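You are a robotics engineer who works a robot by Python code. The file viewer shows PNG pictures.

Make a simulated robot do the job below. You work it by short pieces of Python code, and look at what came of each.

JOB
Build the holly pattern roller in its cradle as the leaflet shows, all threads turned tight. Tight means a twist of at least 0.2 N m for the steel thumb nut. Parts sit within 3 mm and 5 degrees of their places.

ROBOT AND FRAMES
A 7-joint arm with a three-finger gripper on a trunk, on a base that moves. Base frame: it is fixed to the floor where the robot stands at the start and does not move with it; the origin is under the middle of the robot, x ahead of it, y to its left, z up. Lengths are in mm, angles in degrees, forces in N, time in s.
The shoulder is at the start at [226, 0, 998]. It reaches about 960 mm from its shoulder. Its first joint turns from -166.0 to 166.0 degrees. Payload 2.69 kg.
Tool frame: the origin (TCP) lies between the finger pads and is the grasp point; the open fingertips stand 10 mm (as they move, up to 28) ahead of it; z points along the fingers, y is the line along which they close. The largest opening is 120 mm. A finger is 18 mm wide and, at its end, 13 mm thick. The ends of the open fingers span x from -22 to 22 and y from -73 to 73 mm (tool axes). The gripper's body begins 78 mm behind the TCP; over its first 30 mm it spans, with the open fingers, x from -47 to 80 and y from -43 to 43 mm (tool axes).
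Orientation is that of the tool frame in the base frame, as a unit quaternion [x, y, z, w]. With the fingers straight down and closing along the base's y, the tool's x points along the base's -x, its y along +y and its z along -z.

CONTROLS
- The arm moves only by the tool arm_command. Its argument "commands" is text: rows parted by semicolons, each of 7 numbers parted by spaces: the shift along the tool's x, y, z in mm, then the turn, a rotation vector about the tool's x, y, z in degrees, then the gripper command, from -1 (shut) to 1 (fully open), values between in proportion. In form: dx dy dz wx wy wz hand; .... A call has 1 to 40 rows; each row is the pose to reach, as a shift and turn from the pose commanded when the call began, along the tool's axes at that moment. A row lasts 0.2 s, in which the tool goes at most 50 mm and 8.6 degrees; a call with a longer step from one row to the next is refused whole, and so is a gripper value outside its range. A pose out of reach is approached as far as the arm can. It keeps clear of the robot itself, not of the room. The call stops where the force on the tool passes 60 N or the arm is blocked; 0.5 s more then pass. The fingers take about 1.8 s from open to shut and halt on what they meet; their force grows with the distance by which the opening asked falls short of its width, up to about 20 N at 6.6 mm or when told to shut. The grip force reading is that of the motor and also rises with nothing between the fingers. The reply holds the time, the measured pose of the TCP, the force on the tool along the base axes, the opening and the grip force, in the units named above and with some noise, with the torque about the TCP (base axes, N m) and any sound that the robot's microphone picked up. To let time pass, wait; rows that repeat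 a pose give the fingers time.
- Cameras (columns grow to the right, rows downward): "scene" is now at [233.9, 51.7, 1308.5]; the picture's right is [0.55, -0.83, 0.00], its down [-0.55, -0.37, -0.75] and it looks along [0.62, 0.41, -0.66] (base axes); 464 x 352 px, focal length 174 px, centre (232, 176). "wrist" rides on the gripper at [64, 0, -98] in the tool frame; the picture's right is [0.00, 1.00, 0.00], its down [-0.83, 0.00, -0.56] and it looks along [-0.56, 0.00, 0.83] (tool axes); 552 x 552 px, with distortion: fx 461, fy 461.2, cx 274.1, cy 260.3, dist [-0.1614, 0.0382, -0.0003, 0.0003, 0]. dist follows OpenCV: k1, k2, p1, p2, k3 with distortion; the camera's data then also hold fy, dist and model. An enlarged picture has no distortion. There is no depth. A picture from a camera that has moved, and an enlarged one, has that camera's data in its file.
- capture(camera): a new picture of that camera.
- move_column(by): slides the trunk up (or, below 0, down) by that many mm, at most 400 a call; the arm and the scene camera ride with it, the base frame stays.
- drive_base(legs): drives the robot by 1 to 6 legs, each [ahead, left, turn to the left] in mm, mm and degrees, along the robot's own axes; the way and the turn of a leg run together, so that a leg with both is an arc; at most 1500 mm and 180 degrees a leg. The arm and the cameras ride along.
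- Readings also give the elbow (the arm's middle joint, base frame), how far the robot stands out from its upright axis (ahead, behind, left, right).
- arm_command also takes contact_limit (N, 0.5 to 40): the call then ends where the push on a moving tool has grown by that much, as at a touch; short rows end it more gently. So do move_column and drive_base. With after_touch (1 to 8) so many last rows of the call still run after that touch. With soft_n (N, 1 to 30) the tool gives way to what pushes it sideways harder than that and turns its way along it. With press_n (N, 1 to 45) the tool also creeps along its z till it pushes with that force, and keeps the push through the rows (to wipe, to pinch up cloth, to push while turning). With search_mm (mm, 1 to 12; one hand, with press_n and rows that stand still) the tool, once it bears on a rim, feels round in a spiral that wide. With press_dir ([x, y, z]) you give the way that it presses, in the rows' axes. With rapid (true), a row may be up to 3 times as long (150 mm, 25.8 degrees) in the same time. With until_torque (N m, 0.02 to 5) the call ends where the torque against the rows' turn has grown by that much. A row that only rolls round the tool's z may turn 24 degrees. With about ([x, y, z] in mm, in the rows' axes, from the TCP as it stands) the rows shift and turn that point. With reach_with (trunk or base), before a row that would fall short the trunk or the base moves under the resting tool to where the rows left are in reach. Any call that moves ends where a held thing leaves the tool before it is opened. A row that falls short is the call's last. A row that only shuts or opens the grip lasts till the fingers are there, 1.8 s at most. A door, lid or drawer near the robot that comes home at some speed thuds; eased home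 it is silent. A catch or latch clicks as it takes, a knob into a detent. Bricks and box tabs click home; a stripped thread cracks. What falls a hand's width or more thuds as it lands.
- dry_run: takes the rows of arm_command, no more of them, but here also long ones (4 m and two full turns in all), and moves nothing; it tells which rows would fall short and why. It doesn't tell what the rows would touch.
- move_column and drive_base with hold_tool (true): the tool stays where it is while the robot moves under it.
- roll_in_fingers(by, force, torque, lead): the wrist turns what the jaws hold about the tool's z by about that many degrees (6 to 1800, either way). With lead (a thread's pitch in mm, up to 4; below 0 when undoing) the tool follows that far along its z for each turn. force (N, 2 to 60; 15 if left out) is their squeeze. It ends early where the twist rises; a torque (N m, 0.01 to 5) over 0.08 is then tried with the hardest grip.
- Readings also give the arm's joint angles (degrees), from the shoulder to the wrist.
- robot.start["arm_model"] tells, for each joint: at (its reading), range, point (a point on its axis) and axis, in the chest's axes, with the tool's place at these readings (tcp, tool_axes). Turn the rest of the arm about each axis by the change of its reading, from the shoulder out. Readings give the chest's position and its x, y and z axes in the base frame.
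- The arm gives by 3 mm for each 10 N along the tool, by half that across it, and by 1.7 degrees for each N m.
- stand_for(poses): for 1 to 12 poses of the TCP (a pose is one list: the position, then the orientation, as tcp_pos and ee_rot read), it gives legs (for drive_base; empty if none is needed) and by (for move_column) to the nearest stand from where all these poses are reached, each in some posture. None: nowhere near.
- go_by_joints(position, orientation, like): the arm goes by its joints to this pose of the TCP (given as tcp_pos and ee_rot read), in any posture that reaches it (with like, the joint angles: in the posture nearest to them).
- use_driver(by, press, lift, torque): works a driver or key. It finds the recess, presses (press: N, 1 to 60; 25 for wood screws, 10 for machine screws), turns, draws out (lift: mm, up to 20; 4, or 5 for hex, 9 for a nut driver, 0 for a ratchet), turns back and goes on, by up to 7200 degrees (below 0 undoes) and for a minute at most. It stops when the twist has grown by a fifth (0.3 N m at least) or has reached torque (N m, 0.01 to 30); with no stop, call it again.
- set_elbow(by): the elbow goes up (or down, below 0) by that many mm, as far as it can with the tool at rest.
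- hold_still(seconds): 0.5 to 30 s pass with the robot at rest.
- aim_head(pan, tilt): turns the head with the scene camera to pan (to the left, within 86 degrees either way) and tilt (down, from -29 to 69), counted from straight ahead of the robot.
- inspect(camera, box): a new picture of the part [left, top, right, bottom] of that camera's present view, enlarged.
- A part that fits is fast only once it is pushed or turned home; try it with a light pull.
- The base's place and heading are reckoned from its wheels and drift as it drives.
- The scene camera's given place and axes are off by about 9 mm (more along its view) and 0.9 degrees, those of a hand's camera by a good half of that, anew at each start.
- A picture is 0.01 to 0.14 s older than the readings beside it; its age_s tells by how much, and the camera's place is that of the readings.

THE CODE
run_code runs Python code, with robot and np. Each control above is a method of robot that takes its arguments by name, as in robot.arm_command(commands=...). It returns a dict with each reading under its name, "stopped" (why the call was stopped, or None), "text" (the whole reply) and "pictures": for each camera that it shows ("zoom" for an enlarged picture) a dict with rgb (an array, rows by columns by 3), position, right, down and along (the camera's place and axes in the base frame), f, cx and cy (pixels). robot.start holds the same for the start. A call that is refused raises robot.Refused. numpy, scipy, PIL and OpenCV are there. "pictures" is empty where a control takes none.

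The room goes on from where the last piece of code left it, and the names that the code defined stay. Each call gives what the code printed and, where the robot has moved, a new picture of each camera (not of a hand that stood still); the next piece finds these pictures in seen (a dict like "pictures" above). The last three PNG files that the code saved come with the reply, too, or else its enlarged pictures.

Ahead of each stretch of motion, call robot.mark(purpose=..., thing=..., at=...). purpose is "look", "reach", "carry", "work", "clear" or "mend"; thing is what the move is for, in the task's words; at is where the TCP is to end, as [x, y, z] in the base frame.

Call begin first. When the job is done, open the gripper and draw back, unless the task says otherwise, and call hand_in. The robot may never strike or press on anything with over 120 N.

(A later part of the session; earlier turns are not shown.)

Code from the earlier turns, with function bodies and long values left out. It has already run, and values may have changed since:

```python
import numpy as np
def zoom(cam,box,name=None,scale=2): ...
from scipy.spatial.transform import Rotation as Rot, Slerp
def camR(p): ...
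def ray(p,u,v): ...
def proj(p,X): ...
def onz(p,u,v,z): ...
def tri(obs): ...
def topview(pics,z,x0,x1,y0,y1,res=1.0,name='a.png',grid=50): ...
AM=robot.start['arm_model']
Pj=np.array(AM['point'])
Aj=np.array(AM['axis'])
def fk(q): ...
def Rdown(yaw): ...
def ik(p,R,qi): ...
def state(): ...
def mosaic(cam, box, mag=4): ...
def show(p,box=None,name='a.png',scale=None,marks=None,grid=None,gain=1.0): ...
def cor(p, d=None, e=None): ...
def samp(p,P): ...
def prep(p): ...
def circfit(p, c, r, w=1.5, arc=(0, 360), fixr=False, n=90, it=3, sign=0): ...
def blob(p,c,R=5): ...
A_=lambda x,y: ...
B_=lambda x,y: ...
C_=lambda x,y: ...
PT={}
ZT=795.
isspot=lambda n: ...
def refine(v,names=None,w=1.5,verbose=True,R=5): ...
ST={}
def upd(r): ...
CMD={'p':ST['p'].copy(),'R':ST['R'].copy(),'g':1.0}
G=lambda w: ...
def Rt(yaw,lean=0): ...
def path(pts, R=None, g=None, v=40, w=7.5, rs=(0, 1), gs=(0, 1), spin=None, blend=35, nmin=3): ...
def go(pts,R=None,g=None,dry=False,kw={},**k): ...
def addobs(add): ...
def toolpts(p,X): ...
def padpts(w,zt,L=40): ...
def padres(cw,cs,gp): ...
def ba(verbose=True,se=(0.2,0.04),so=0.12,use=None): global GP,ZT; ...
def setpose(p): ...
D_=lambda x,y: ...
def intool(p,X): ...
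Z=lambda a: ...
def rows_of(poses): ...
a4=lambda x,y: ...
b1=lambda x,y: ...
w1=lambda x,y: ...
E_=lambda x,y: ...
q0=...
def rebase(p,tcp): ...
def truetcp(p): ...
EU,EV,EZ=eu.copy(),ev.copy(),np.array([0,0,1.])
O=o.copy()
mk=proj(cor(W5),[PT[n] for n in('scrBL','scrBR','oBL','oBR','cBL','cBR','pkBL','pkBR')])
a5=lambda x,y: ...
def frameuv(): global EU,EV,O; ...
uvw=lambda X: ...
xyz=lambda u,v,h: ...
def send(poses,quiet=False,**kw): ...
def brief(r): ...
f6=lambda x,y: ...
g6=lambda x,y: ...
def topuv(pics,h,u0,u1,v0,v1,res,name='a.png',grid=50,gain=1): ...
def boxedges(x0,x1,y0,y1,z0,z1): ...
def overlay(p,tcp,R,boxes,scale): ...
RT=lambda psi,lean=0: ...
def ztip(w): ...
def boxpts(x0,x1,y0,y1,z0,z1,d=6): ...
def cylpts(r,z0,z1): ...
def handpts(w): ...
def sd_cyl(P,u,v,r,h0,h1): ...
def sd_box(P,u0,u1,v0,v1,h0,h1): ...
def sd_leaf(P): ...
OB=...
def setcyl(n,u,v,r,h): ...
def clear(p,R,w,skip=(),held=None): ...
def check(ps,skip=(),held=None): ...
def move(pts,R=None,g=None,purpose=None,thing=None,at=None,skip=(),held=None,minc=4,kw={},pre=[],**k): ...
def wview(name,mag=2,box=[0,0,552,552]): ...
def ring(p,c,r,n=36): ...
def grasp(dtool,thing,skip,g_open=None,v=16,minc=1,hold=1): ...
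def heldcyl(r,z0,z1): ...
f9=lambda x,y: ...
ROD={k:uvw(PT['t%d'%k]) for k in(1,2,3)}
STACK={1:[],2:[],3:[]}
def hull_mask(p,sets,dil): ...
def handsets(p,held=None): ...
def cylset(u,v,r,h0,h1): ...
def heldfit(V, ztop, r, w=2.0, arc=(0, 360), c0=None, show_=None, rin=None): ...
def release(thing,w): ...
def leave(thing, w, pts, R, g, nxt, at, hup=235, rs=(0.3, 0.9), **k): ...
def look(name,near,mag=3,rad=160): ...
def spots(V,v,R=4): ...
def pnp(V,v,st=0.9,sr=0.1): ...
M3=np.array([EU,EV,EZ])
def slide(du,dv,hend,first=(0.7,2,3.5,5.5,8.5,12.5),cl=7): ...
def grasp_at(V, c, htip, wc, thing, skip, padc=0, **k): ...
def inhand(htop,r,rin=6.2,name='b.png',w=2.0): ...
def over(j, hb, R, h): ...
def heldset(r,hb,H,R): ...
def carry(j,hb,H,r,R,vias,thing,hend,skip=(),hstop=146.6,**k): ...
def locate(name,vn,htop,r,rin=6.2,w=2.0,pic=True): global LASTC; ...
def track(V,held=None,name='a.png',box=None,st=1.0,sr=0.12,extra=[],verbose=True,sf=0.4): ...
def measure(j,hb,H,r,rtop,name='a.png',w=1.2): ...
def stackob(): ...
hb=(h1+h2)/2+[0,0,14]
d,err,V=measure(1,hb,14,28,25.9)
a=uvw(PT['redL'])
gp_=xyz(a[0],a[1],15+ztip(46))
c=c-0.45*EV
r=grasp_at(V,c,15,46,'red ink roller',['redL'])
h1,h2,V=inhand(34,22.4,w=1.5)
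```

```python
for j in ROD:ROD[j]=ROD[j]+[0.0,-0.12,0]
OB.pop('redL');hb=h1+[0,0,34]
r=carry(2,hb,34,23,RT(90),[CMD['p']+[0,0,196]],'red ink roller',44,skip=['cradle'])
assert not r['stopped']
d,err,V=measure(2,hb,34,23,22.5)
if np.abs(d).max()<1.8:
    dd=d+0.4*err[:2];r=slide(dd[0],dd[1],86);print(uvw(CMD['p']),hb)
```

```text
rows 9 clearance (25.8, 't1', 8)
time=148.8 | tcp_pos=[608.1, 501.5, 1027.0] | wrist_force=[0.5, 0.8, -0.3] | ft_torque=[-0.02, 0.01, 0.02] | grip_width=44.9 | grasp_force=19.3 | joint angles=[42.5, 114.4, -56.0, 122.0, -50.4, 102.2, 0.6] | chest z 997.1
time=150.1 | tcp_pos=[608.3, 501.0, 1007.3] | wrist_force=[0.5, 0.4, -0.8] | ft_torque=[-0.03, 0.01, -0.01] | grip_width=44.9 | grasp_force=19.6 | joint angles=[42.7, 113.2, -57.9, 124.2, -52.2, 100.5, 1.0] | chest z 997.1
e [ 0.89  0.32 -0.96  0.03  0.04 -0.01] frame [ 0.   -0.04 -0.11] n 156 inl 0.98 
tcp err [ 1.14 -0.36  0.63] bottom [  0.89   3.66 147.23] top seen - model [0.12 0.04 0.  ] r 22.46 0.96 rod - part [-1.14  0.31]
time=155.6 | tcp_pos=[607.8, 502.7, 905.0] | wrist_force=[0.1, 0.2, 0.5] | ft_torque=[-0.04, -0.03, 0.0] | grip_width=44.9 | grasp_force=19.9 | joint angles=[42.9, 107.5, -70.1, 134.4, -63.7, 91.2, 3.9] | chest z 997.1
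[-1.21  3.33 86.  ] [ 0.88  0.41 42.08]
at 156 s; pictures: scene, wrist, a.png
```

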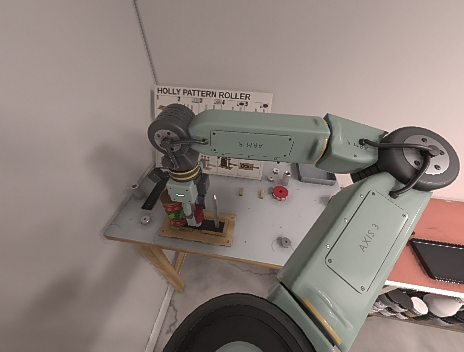

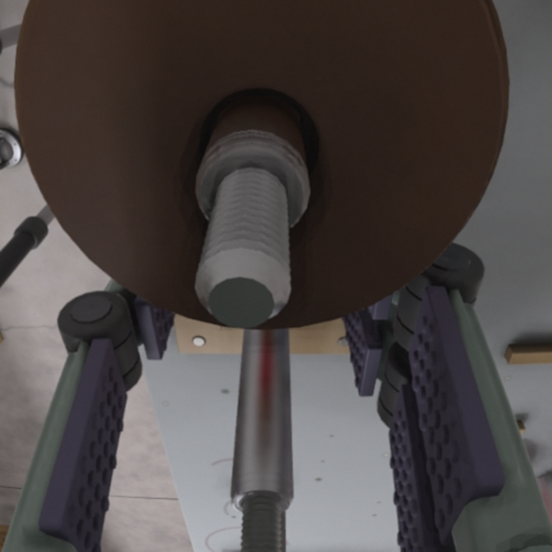

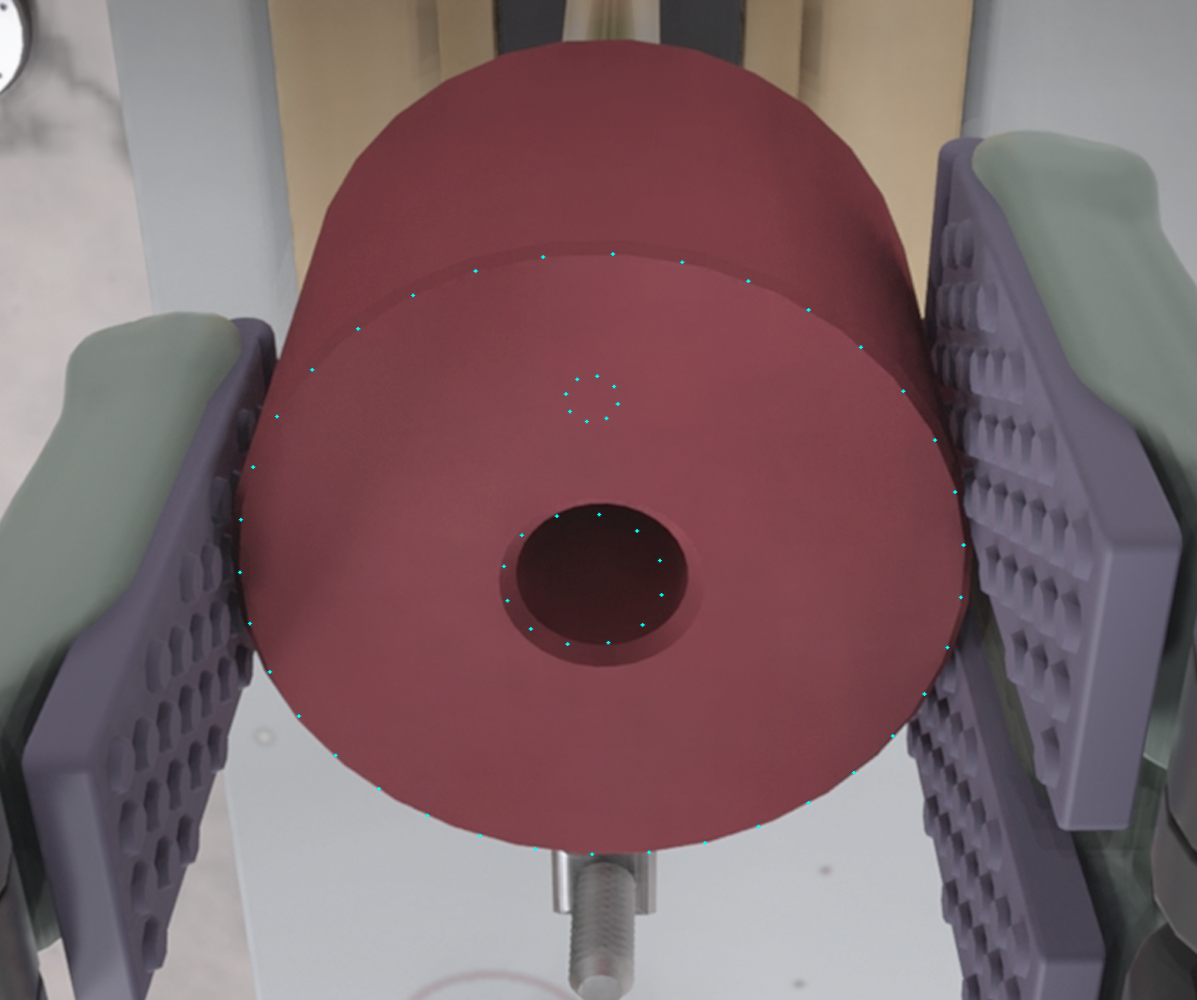

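```python
a=uvw(PT['green']);gp_=xyz(a[0],a[1],22+ztip(46))
r=leave('red ink roller',58,[gp_+[0,0,180],gp_+[0,0,55]],RT(90),G(60),'green ink roller',gp_,hup=232)
STACK[2].append((23,20,54));stackob()
c,V=locate('green','W21',44,22.5,w=1.5)
zoom('scene',[155,180,232,239],'c.png',2);
```

```text
time=156.1 | tcp_pos=[607.7, 502.7, 904.9] | wrist_force=[-0.4, -0.2, -0.4] | mean force=[0.03, -0.06, 0.37] | ft_torque=[-0.01, -0.01, 0.0] | grip_width=58.3 | grasp_force=0.1 | joint angles=[42.9, 107.5, -70.1, 134.4, -63.7, 91.2, 3.9] | chest z 997.1
rows 11 clearance (10.3, 't2', 0)
time=158.7 | tcp_pos=[705.9, 623.5, 923.9] | wrist_force=[-0.5, -0.1, -0.1] | ft_torque=[-0.02, 0.01, 0.0] | grip_width=60.1 | grasp_force=0.1 | joint angles=[23.2, 109.8, -80.8, 104.6, -68.4, 93.3, -7.2] | chest z 997.1
spots [('s11', [-1.9, 0.4]), ('s13', [-1.7, 0.1])]
e [ 1.55  0.41  0.35  0.02 -0.05  0.01]
green [121.63 101.53  44.  ] off map [0.05 0.43] r 22.77 0.99 bore [-0.07 -0.73] 6.01 0.86 in tool [ 1.01 -1.49 60.49]
at 159 s; pictures: scene, wrist, b.png, c.png
```

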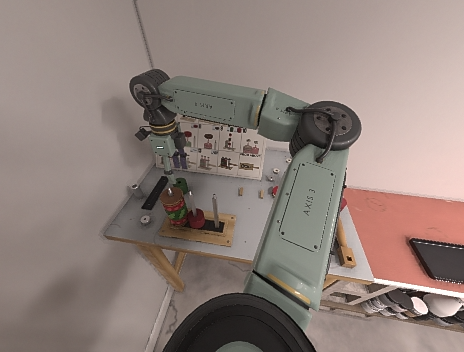

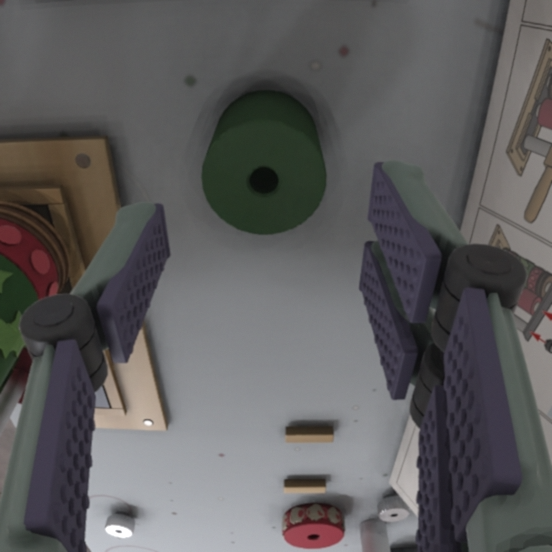

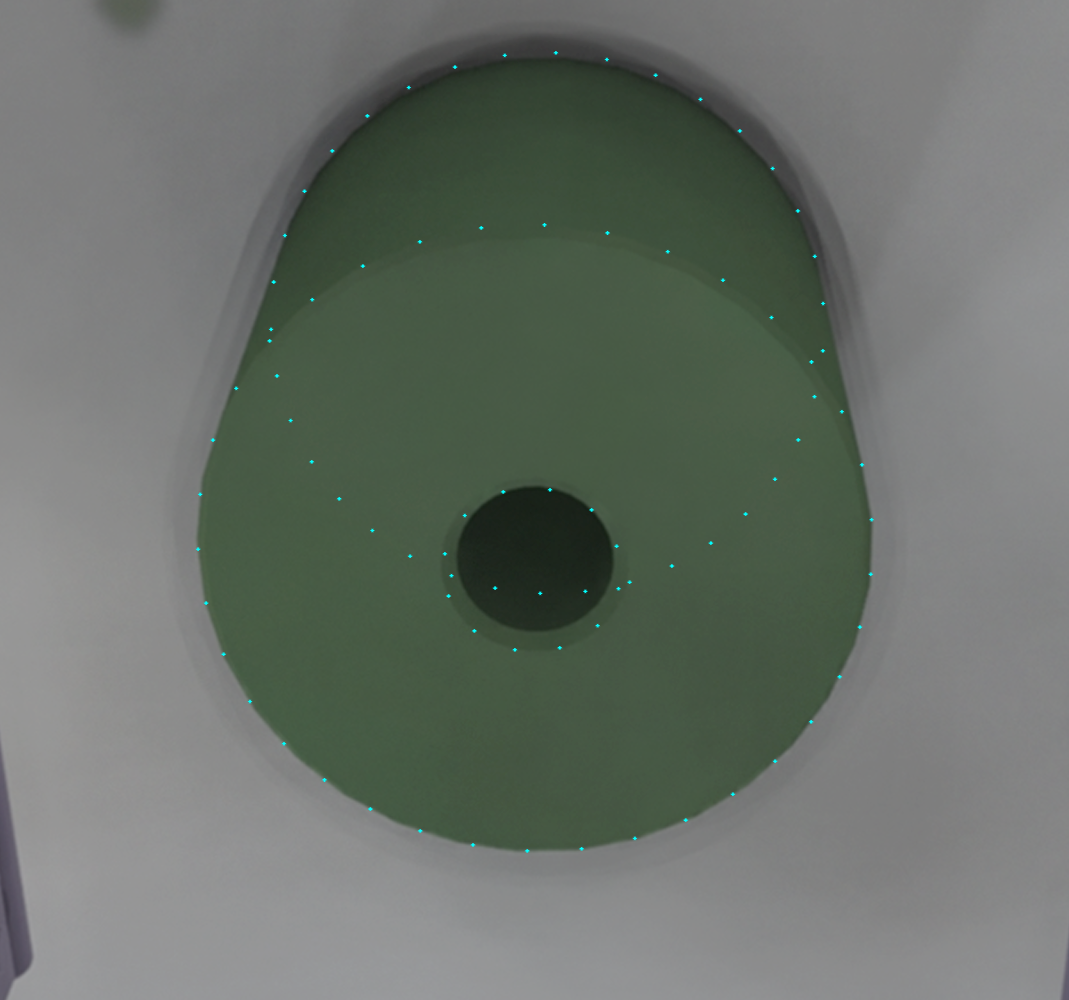

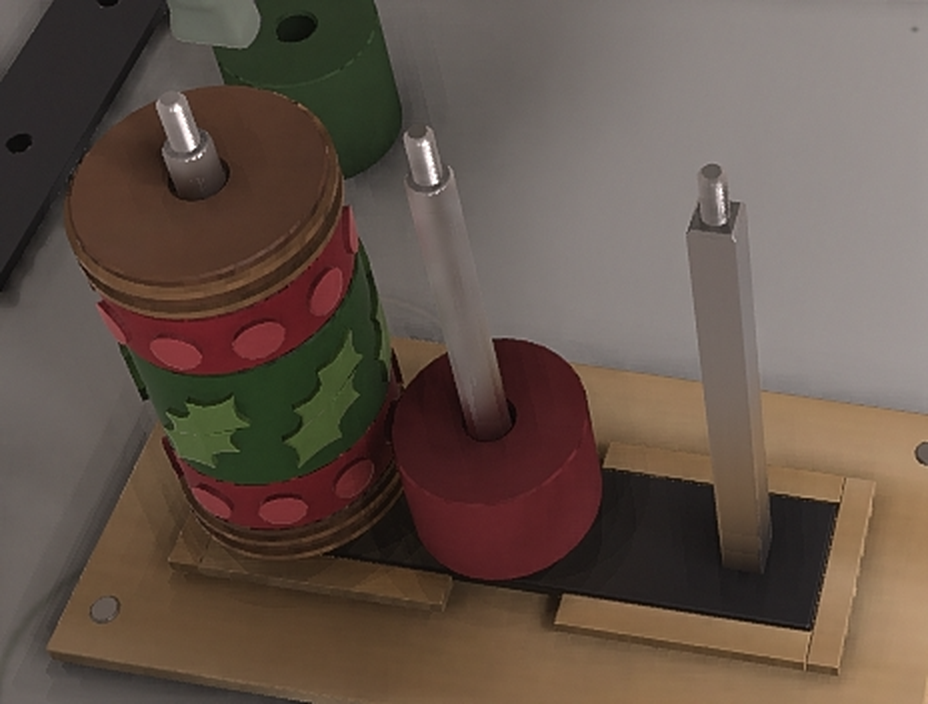

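```python
def stackcheck(j,h,r,arc=(0,360)):
    S=prep(mosaic('scene',[155,178,232,237],6));S['e']=np.zeros(6);q=cor(S);c0=xyz(*ROD[j][:2],h);c,rf,m,sh=circfit(q,c0,r,2,arc)
    o,dv=ray(q,*proj(q,c)[0]);k=((c0-o)[:2]@dv[:2])/(dv[:2]@dv[:2]);print('top of stack',j,'h',round(o[2]+k*dv[2]-ZT,1),'expected',h,round(rf,1),round(sh,2));return S
stackcheck(2,54,22.6,(150,400));stackcheck(1,132,26)
c=c-0.45*EV
r=grasp_at(V,c,20,46,'green ink roller',['green'])
h1,h2,V=inhand(44,22.45,w=1.5)
assert 42<r['grip_width']<48 and np.abs(h1[:2]).max()<2.5
OB.pop('green');hb=h1+[0,0,44]
r=carry(2,hb,44,23,RT(90),[CMD['p']+[0,0,196]],'green ink roller',54)
assert not r['stopped']
d,err,V=measure(2,hb,44,23,22.5)
```

```text
top of stack 2 h 54.8 expected 54 22.5 0.83
top of stack 1 h 131.4 expected 132 27.1 0.64
arm err [ 1.7  -0.72 -0.26] move [ -0.45   0.22 -56.91]
clearance (29.4, 'cradle', 4)
time=161.1 | tcp_pos=[705.7, 625.2, 866.6] | wrist_force=[0.0, 0.2, -0.2] | mean force=[0.06, -0.15, 0.04] | ft_torque=[0.0, 0.02, -0.04] | grip_width=44.9 | grasp_force=19.0 | joint angles=[23.0, 106.1, -86.0, 107.9, -73.3, 88.7, -5.5] | chest z 997.1
spots [('s11', [-1.0, -0.4]), ('s13', [-0.8, -0.6])]
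e [ 0.91 -0.26 -0.02 -0.01 -0.03  0.01]
tcp [122.22 101.86  47.36] held tool [-0.62  0.39  3.35] r 22.34 0.99 by size [-0.98  0.37  3.85] bore [-0.86  0.23  3.35] 6.12 0.9
rows 11 clearance (25.8, 't1', 10)
time=163.8 | tcp_pos=[607.6, 501.4, 1034.6] | wrist_force=[-0.6, -0.6, 0.0] | ft_torque=[-0.03, -0.04, -0.03] | grip_width=44.9 | grasp_force=19.2 | joint angles=[42.1, 114.5, -55.6, 121.2, -50.3, 102.9, 0.6] | chest z 999.8
time=165.0 | tcp_pos=[608.1, 503.5, 1012.6] | wrist_force=[0.3, 0.0, 0.1] | ft_torque=[0.0, 0.01, 0.0] | grip_width=44.9 | grasp_force=19.6 | joint angles=[42.2, 113.3, -57.5, 123.8, -52.0, 100.8, 1.4] | chest z 999.8
e [-0.04  0.34 -0.68  0.05  0.04  0.03] frame [ 0.07 -0.01 -0.05] n 143 inl 0.97 
tcp err [ 0.29 -0.27  0.44] bottom [  0.06   3.86 147.04] top seen - model [ 0.17 -0.12  0.  ] r 22.3 0.99 rod - part [-0.28  0.29]
at 165 s; pictures: scene, wrist, b.png, a.png
```

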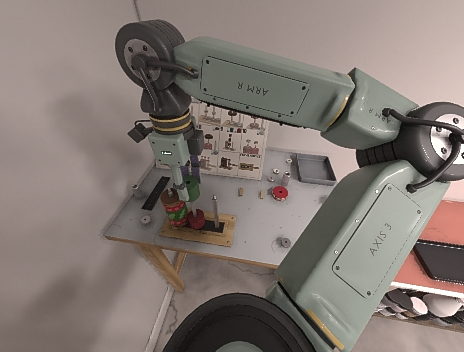

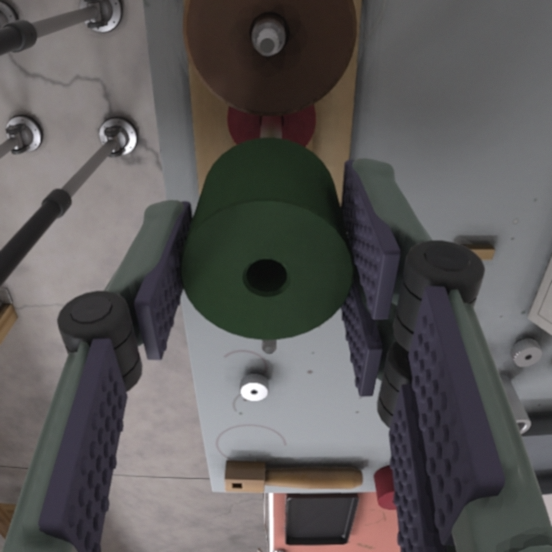

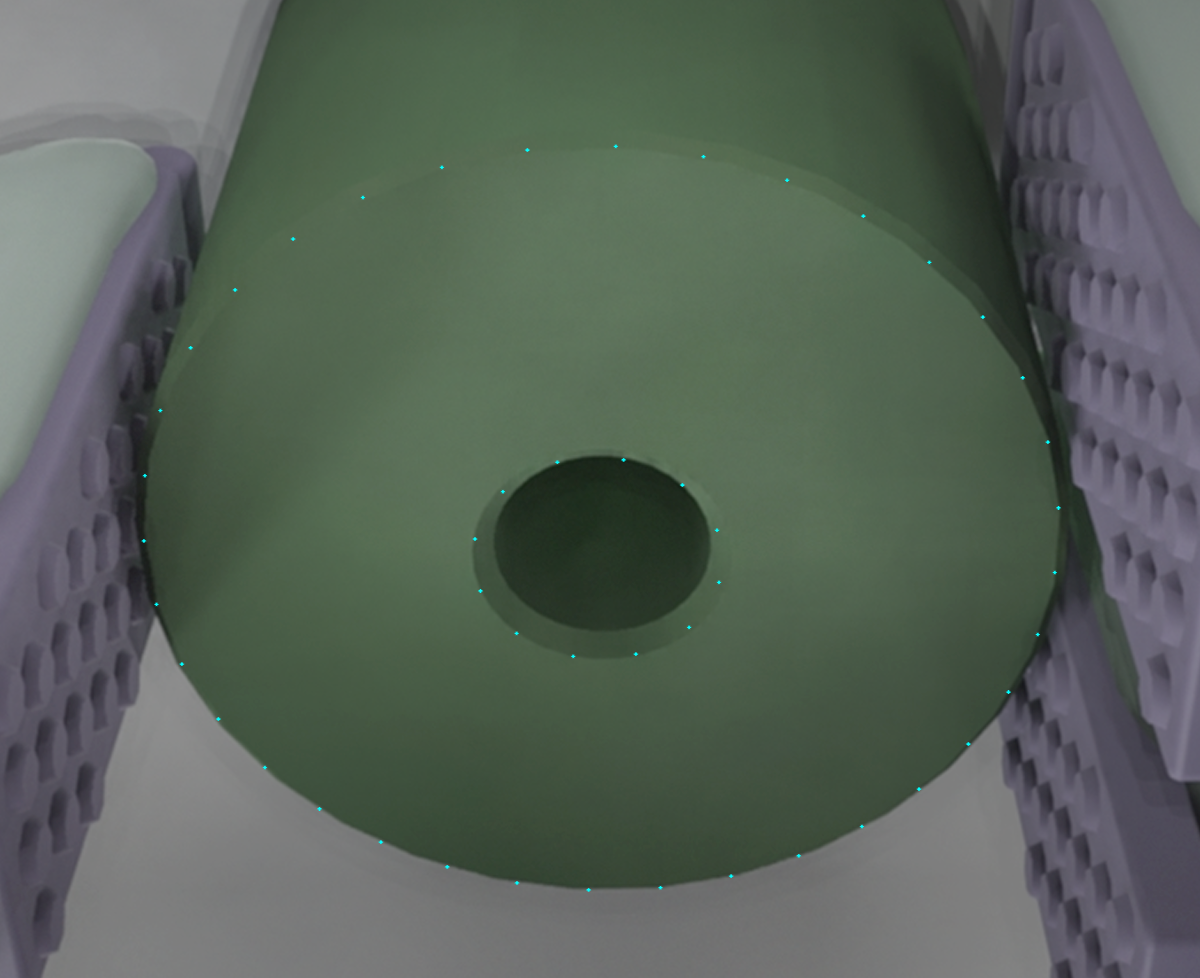

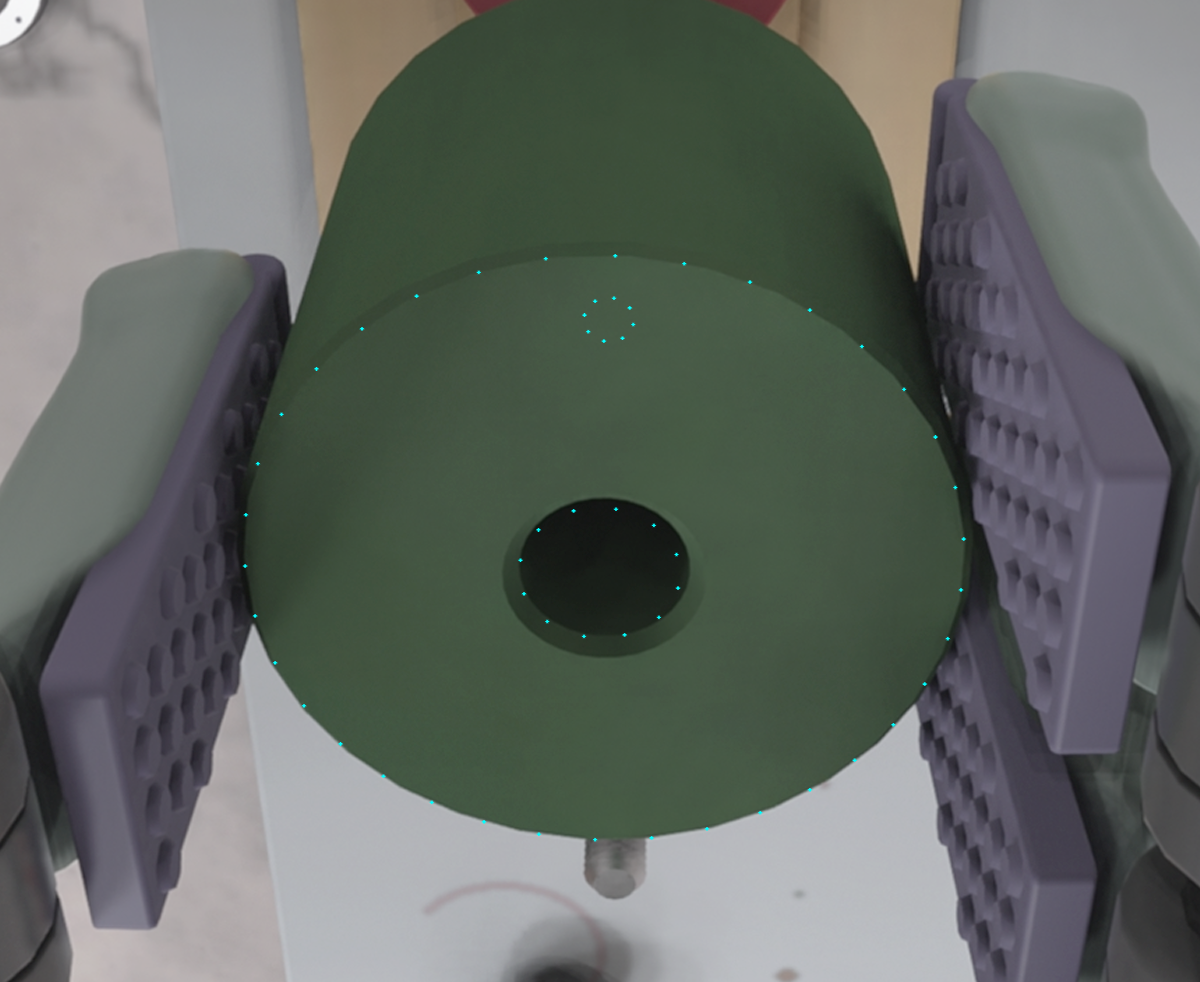

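```python
dd=d+0.4*err[:2];r=slide(dd[0],dd[1],54.8+hb[2]);print(uvw(CMD['p']),hb)
assert uvw(CMD['p'])[2]<57+hb[2]
a=uvw(PT['redR']);gp_=xyz(a[0],a[1],15+ztip(46))
r=leave('green ink roller',58,[xyz(45,-130,232),gp_+[0,0,135],gp_+[0,0,55]],RT(140),G(60),'red ink roller',gp_,hup=232)
STACK[2].append((23,54,98));stackob()
c,V=locate('redR','W22',34,22.5,w=2.5)
S=stackcheck(2,98,22.6,(150,400));show(S,None,'c.png',2);
```

```text
time=169.9 | tcp_pos=[606.8, 504.1, 921.9] | wrist_force=[-0.2, 0.0, -0.4] | ft_torque=[0.02, -0.01, -0.03] | grip_width=44.9 | grasp_force=18.8 | joint angles=[42.6, 108.0, -68.1, 133.0, -61.9, 92.8, 3.7] | chest z 999.8
[ -0.67   4.84 102.15] [-0.62  0.39 47.35]
time=170.4 | tcp_pos=[606.9, 504.1, 921.9] | wrist_force=[0.4, 0.7, 0.7] | mean force=[-0.12, 0.62, -0.04] | ft_torque=[-0.02, 0.0, -0.03] | grip_width=57.8 | grasp_force=0.1 | joint angles=[42.6, 108.0, -68.1, 133.0, -61.9, 92.8, 3.7] | chest z 999.8
rows 18 clearance (12.6, 'st1_3', 0)
time=174.7 | tcp_pos=[835.3, 115.5, 916.7] | wrist_force=[-0.2, -0.2, -0.2] | ft_torque=[0.02, 0.02, 0.0] | grip_width=60.2 | grasp_force=0.0 | joint angles=[83.9, 104.3, -79.7, 98.7, -74.1, 98.0, -123.8] | chest z 1000.3
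spots [('s18', [-0.3, -0.3])]
e [ 0.32  0.1  -0.05  0.   -0.01 -0.01]
redR [ 140.6  -422.49   34.  ] off map [ 0.18 -0.16] r 22.76 0.99 bore [ 0.28 -0.58] 5.97 0.92 in tool [ 0.24 -0.28 63.57]
top of stack 2 h 98.1 expected 98 22.9 0.7
at 175 s; pictures: scene, wrist, b.png, c.png
```

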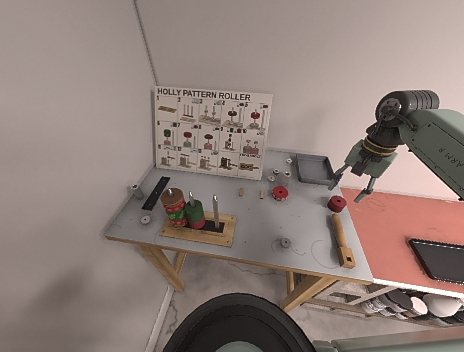

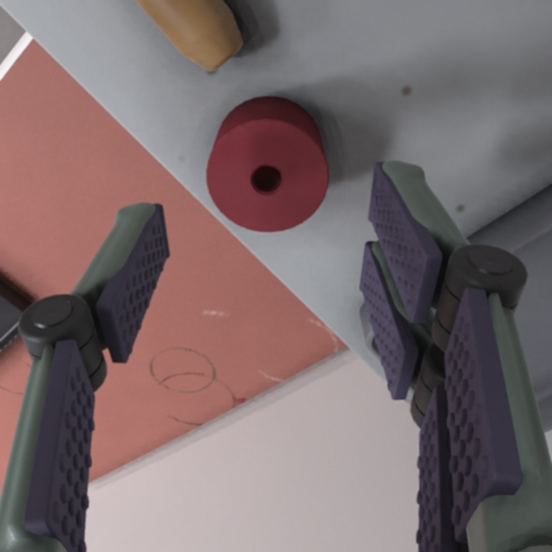

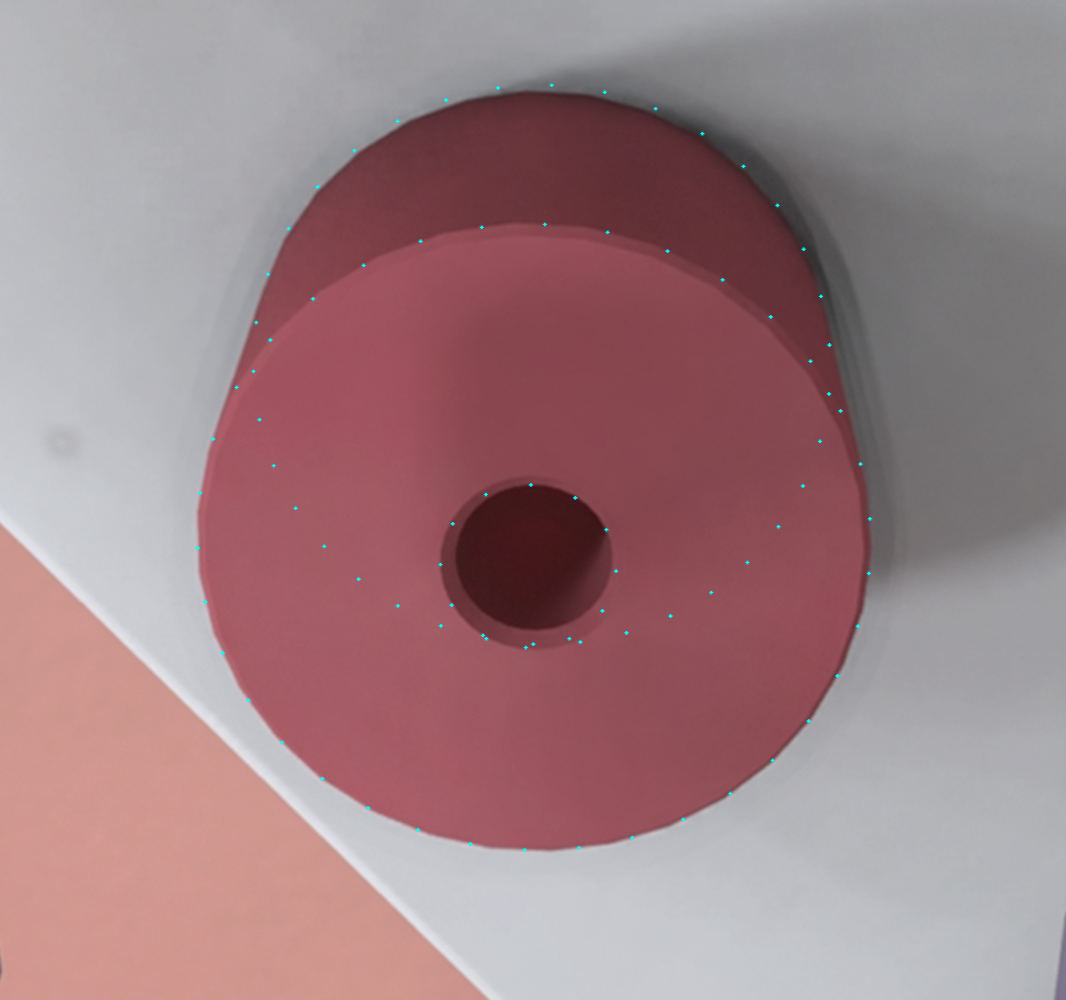

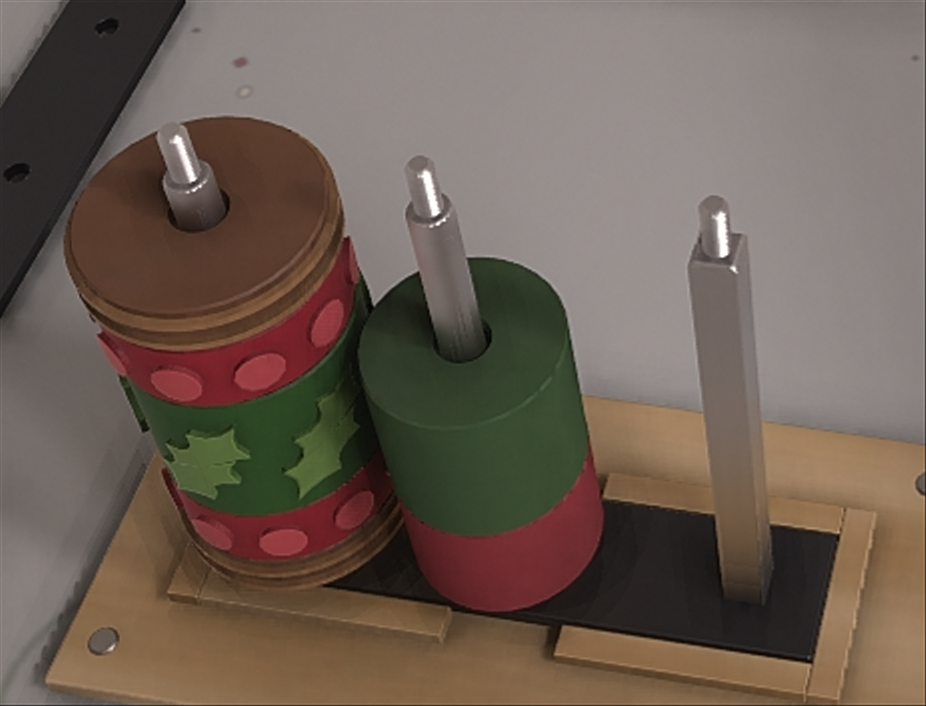

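```python
c=c-0.45*CMD['R'][:,0]
r=grasp_at(V,c,15,46,'red ink roller',['redR'])
h1,h2,V=inhand(34,22.45,w=1.5)
assert 42<r['grip_width']<48 and np.abs(h1[:2]).max()<2.5
OB.pop('redR');hb=h1+[0,0,34]
r=carry(2,hb,34,23,RT(90),[CMD['p']+[0,0,125],xyz(45,-150,236)],'red ink roller',98,skip=['handle'],rs=(0.15,0.85))
assert not r['stopped']
d,err,V=measure(2,hb,34,23,22.5)
if np.abs(d).max()<1.8:
    dd=d+0.4*err[:2];r=slide(dd[0],dd[1],98.8+hb[2]);print(uvw(CMD['p']),hb)
for n in('wB','wA'):
    a=uvw(PT[n]);print(n,[(ps_,clear(xyz(a[0],a[1],31),RT(ps_),35,[n])) for ps_ in(0,15,30,45,60,75,90,105,120,135,150,165,180)])
```

```text
arm err [ 0.66 -0.06 -0.18] move [  0.26  -0.46 -54.94]
clearance (13.0, 'handle', 3)
time=177.1 | tcp_pos=[834.8, 115.0, 861.2] | wrist_force=[-0.1, 0.6, 0.5] | mean force=[0.23, -0.2, -0.07] | ft_torque=[0.03, 0.01, 0.0] | grip_width=45.3 | grasp_force=19.9 | joint angles=[84.5, 100.2, -84.2, 101.7, -78.7, 93.8, -122.9] | chest z 1000.3
spots [('s18', [0.1, 0.6])]
e [-0.47  0.07  0.19  0.    0.01  0.  ]
tcp [ 140.66 -423.52   42.25] held tool [0.34 0.23 8.25] r 22.84 0.88 by size [1.54 0.28 6.52] bore [-0.33  0.14  8.25] 6.14 0.92
rows 18 clearance (25.8, 't1', 17)
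time=181.2 | tcp_pos=[607.2, 501.1, 1026.7] | wrist_force=[-0.1, -0.3, -0.3] | ft_torque=[0.03, -0.01, 0.04] | grip_width=45.3 | grasp_force=20.1 | joint angles=[42.7, 114.7, -56.4, 122.3, -50.5, 101.6, 0.7] | chest z 999.5
time=182.4 | tcp_pos=[607.8, 502.1, 1007.4] | wrist_force=[0.3, -0.8, -0.5] | ft_torque=[-0.05, -0.02, 0.01] | grip_width=45.3 | grasp_force=19.6 | joint angles=[42.9, 113.6, -58.2, 124.4, -52.2, 99.9, 1.0] | chest z 999.5
e [ 0.77  0.02 -0.68  0.03 -0.06 -0.01] frame [ 0.03 -0.06 -0.05] n 142 inl 0.96 
tcp err [ 1.09 -0.07  0.21] bottom [  0.93   3.98 146.81] top seen - model [ 0.08 -0.51  0.  ] r 22.5 1.0 rod - part [-1.11  0.52]
time=185.6 | tcp_pos=[605.5, 501.9, 961.0] | wrist_force=[-0.3, 0.0, 1.2] | ft_torque=[-0.01, 0.04, 0.04] | grip_width=45.3 | grasp_force=19.6 | joint angles=[43.1, 110.9, -63.3, 129.6, -56.9, 95.4, 2.5] | chest z 999.5
[ -1.03   4.19 141.05] [ 0.34  0.23 42.25]
wB [(0, (6.3, 'leaf')), (15, (6.3, 'leaf')), (30, (4.6, 'leaf')), (45, (5.7, 'leaf')), (60, (0.8, 'leaf')), (75, (-2.4, 'leaf')), (90, (-2.3, 'leaf')), (105, (-2.4, 'leaf')), (120, (6.4, 'leaf')), (135, (5.9, 'leaf')), (150, (4.6, 'leaf')), (165, (6.2, 'leaf')), (180, (6.4, 'leaf'))]
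wA [(0, (-9.3, 'wallB')), (15, (-10.9, 'wallB')), (30, (-11.1, 'tray')), (45, (-11.1, 'tray')), (60, (-8.9, 'tray')), (75, (-3.6, 'tray')), (90, (3.7, 'tray')), (105, (8.7, 'wallB')), (120, (2.3, 'tray')), (135, (-2.6, 'tray')), (150, (-5.7, 'tray')), (165, (-6.6, 'tray')), (180, (-5.4, 'tray'))]
at 186 s; pictures: scene, wrist, b.png, a.png
```

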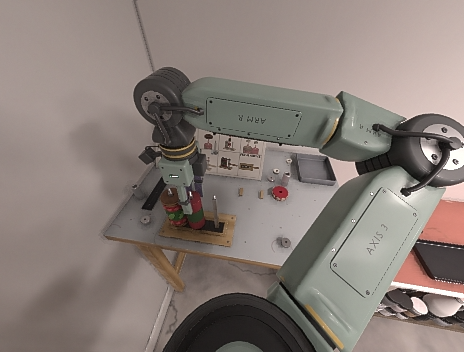

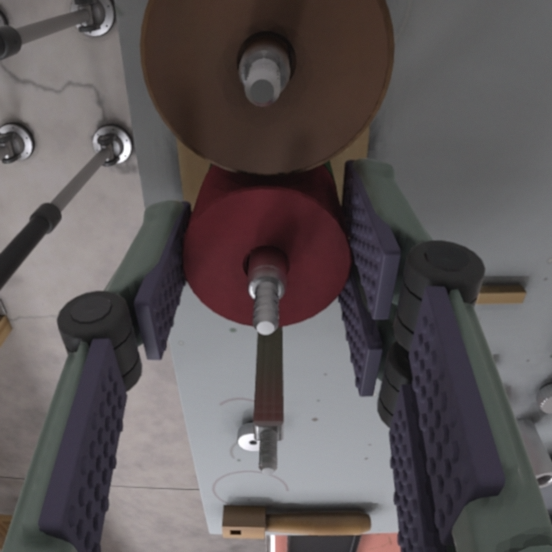

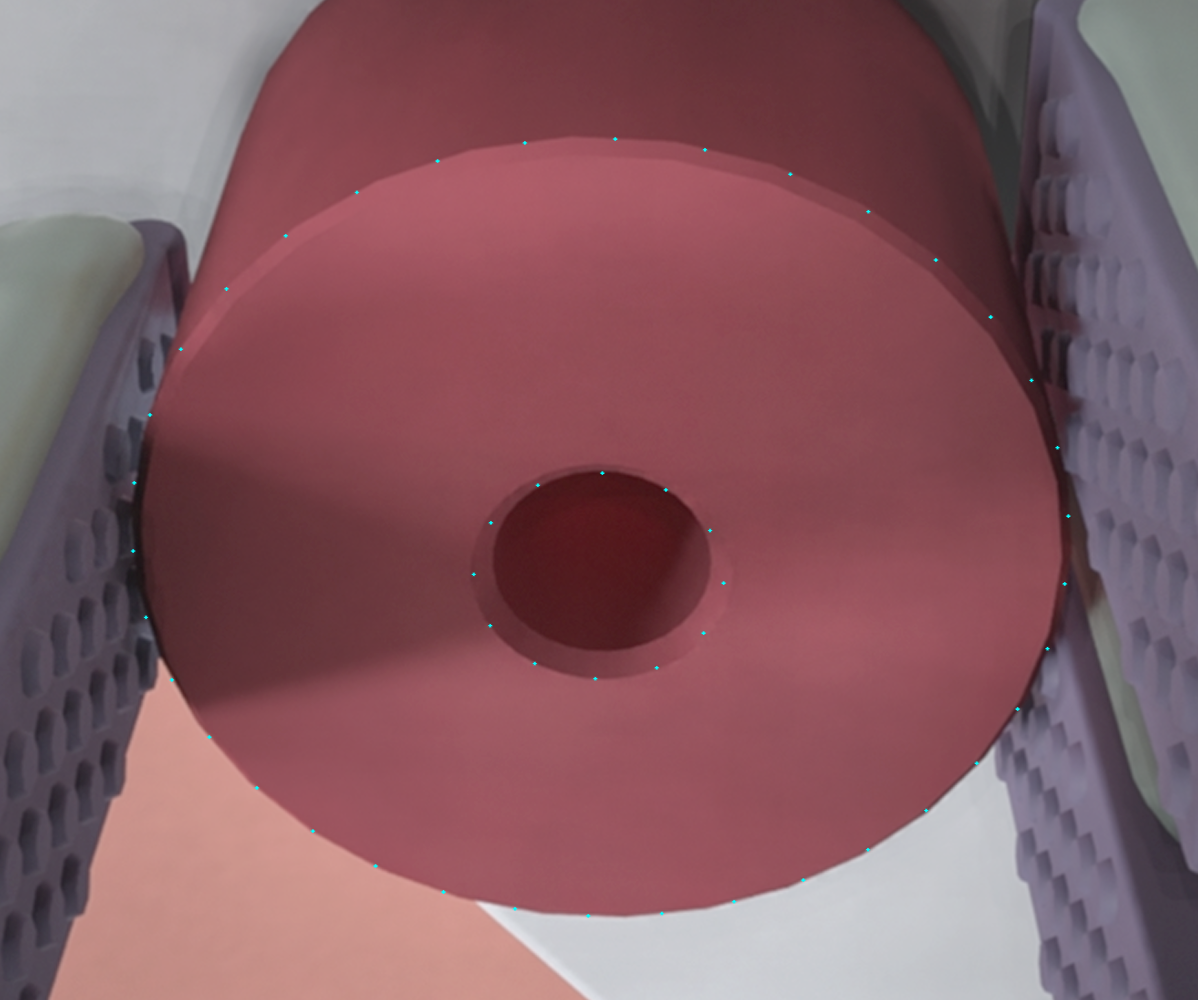

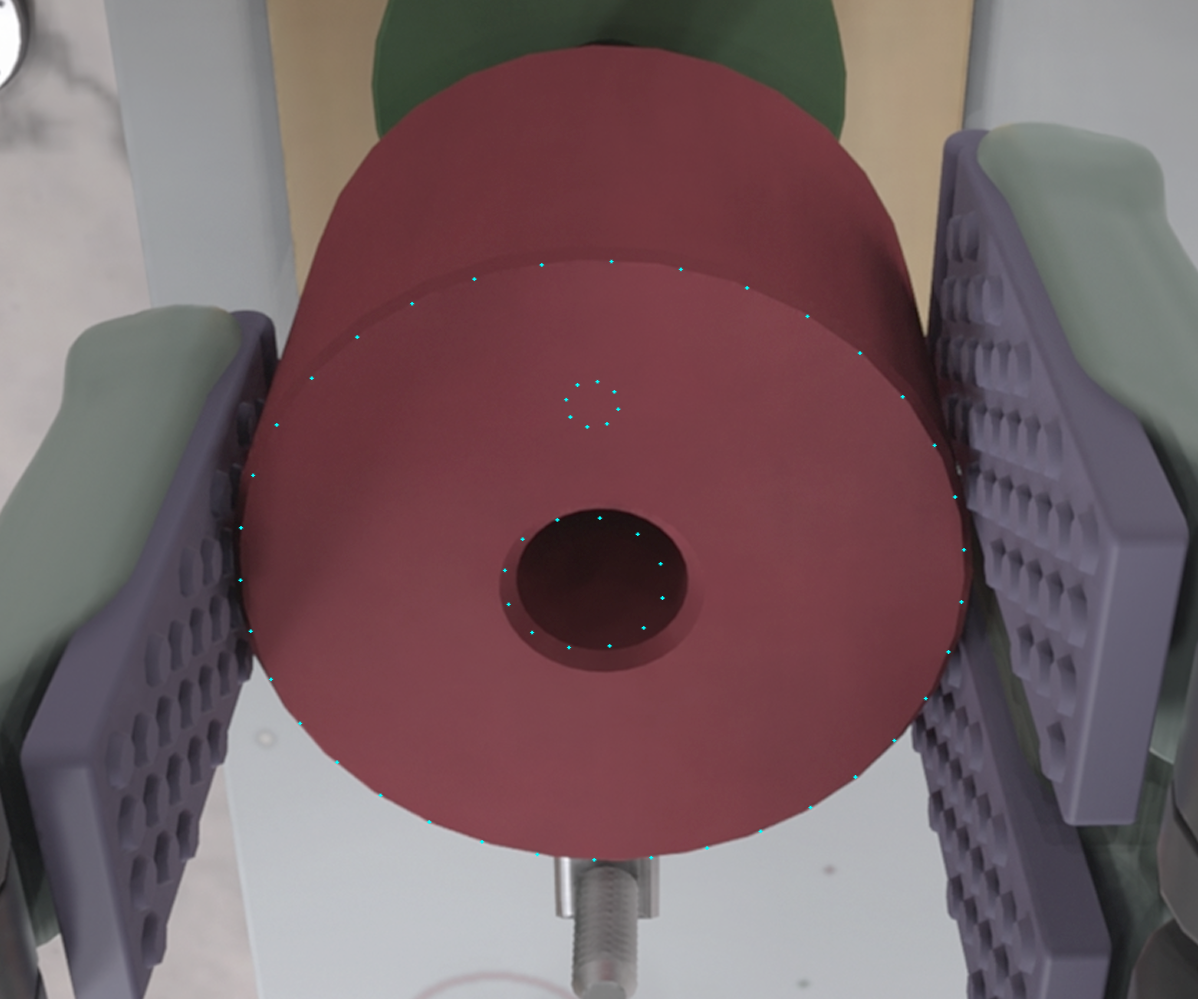

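```python
SG=prep(mosaic('scene',[110,45,260,200],3));q=cor(SG);qq=np.array(ST['r']['joint angles']);CA=np.array(ST['r']['chest axes']);CP=np.array(ST['r']['chest position'])
def armaxes(qj):
    R=np.eye(3);t=np.zeros(3);o=[]
    for i in range(7):
        o.append(((R@Pj[i]+t)@CA+CP,(R@Aj[i])@CA));Ri=Rot.from_rotvec(Aj[i]/np.linalg.norm(Aj[i])*np.radians(qj[i]-q0[i])).as_matrix();t=t+R@(Pj[i]-Ri@Pj[i]);R=R@Ri
    return o
ax=armaxes(qq);c6,a6=ax[5];e1=np.cross(a6,EZ);e1/=np.linalg.norm(e1);e2=np.cross(a6,e1)
mk=np.array([c6+s_*a6*35+40*(np.cos(t)*e1+np.sin(t)*e2) for s_ in(1,-1) for t in np.arange(0,6.28,0.15)]+[c6+a6*k_ for k_ in range(-60,61,10)])
show(SG,None,'a.png',2,marks=proj(q,mk),gain=1.2);print(uvw(c6),M3@a6)
```

```text
Traceback (most recent call last):
  File "code74", line 8, in <module>
    ax=armaxes(qq);c6,a6=ax[5];e1=np.cross(a6,EZ);e1/=np.linalg.norm(e1);e2=np.cross(a6,e1)
  File "code74", line 6, in armaxes
    o.append(((R@Pj[i]+t)@CA+CP,(R@Aj[i])@CA));Ri=Rot.from_rotvec(Aj[i]/np.linalg.norm(Aj[i])*np.radians(qj[i]-q0[i])).as_matrix();t=t+R@(Pj[i]-Ri@Pj[i]);R=R@Ri
                                                                                                               ~~^^^
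KeyError: 0
at 186 s; pictures: 754_zoom.png, 755_zoom.png
```

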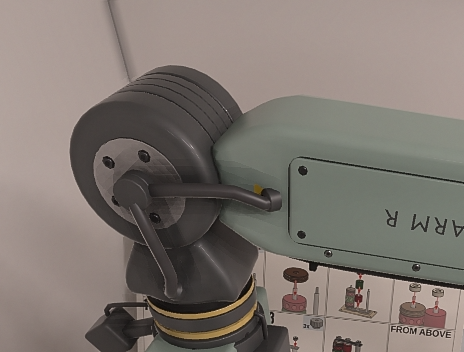

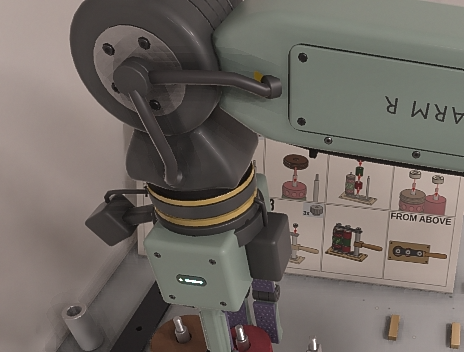

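```python
q0=np.array(AM['at'])
ax=armaxes(qq);c6,a6=ax[5];e1=np.cross(a6,EZ);e1/=np.linalg.norm(e1);e2=np.cross(a6,e1)
mk=np.array([c6+s_*a6*35+40*(np.cos(t)*e1+np.sin(t)*e2) for s_ in(1,-1) for t in np.arange(0,6.28,0.15)]+[c6+a6*k_ for k_ in range(-60,61,10)])
show(SG,None,'a.png',2,marks=proj(q,mk),gain=1.2);print(uvw(c6),M3@a6)
```

```text
[ -0.58   2.64 376.53] [-1.   -0.04  0.  ]
at 186 s; pictures: a.png
```

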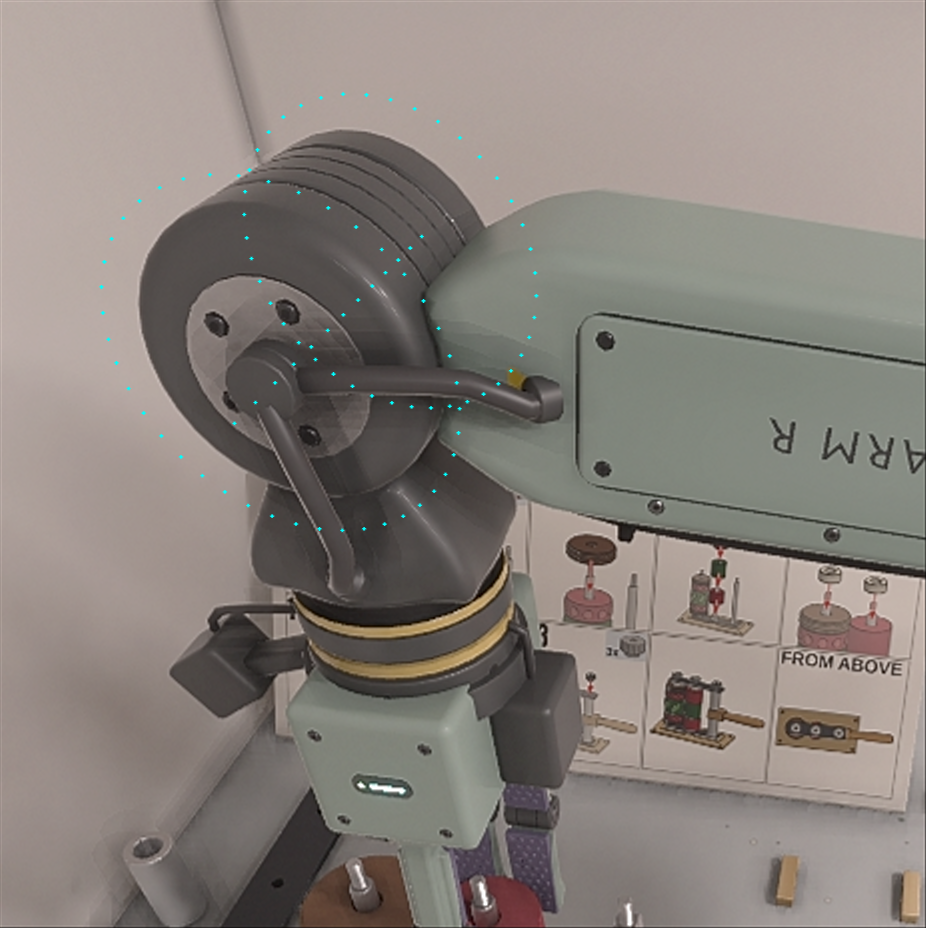

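```python
BODY=np.vstack([boxpts(-26,26,-43,43,-134,-78),boxpts(26,82,-16,16,-130,-88),boxpts(-49,-26,-19,19,-128,-86),cylpts(34,-165,-134),cylpts(45,-200,-165),cylpts(51,-275,-200)])
a=uvw(PT['wB']);gp_=xyz(a[0],a[1],31)
print([(ps_,min(clear(gp_+[0,0,z],RT(ps_),36,['wB']) for z in range(0,130,10))) for ps_ in(120,135,150,165,180)])
```

```text
[(120, (6.1, 'leaf')), (135, (9.4, 'leaf')), (150, (8.0, 'leaf')), (165, (10.2, 'leaf')), (180, (14.7, 'nutB'))]
at 186 s; pictures: none, as the robot has not moved
```

```python
r=leave('red ink roller',58,[xyz(40,-130,230),gp_+xyz(-25,-20,150)-O,gp_+[0,0,50]],RT(178),G(36),'white spacer washer',gp_,hup=228,rs=(0.25,0.85),minc=8)
STACK[2].append((23,98,132));stackob()
c,V=locate('wB','W23',10,11.65,rin=5.9,w=1.5)
S=stackcheck(2,132,22.6,(150,400));show(S,None,'c.png',2);
```

```text
time=186.3 | tcp_pos=[605.5, 501.9, 960.9] | wrist_force=[0.5, -1.0, -0.2] | mean force=[-0.07, -0.35, 0.14] | ft_torque=[0.01, 0.0, 0.0] | grip_width=58.3 | grasp_force=0.1 | joint angles=[43.1, 110.9, -63.3, 129.6, -56.9, 95.4, 2.5] | chest z 999.5
rows 24 clearance (12.8, 'st1_4', 0)
time=191.4 | tcp_pos=[928.6, 329.6, 898.3] | wrist_force=[0.2, -0.1, -0.4] | ft_torque=[-0.03, 0.02, 0.02] | grip_width=36.9 | grasp_force=0.0 | joint angles=[51.8, 100.6, -81.3, 85.7, -79.9, 99.6, -143.3] | chest z 999.2
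spots [('s8', [-0.6, -0.0])]
e [ 0.    0.3  -0.06  0.02  0.    0.  ]
wB [ 276.81 -232.72   10.  ] off map [-0.06  0.47] r 11.9 0.97 bore [-0.02  0.01] 5.31 1.0 in tool [ 0.32  0.63 70.46]
top of stack 2 h 131.8 expected 132 22.9 0.68
at 191 s; pictures: scene, wrist, b.png, c.png
```

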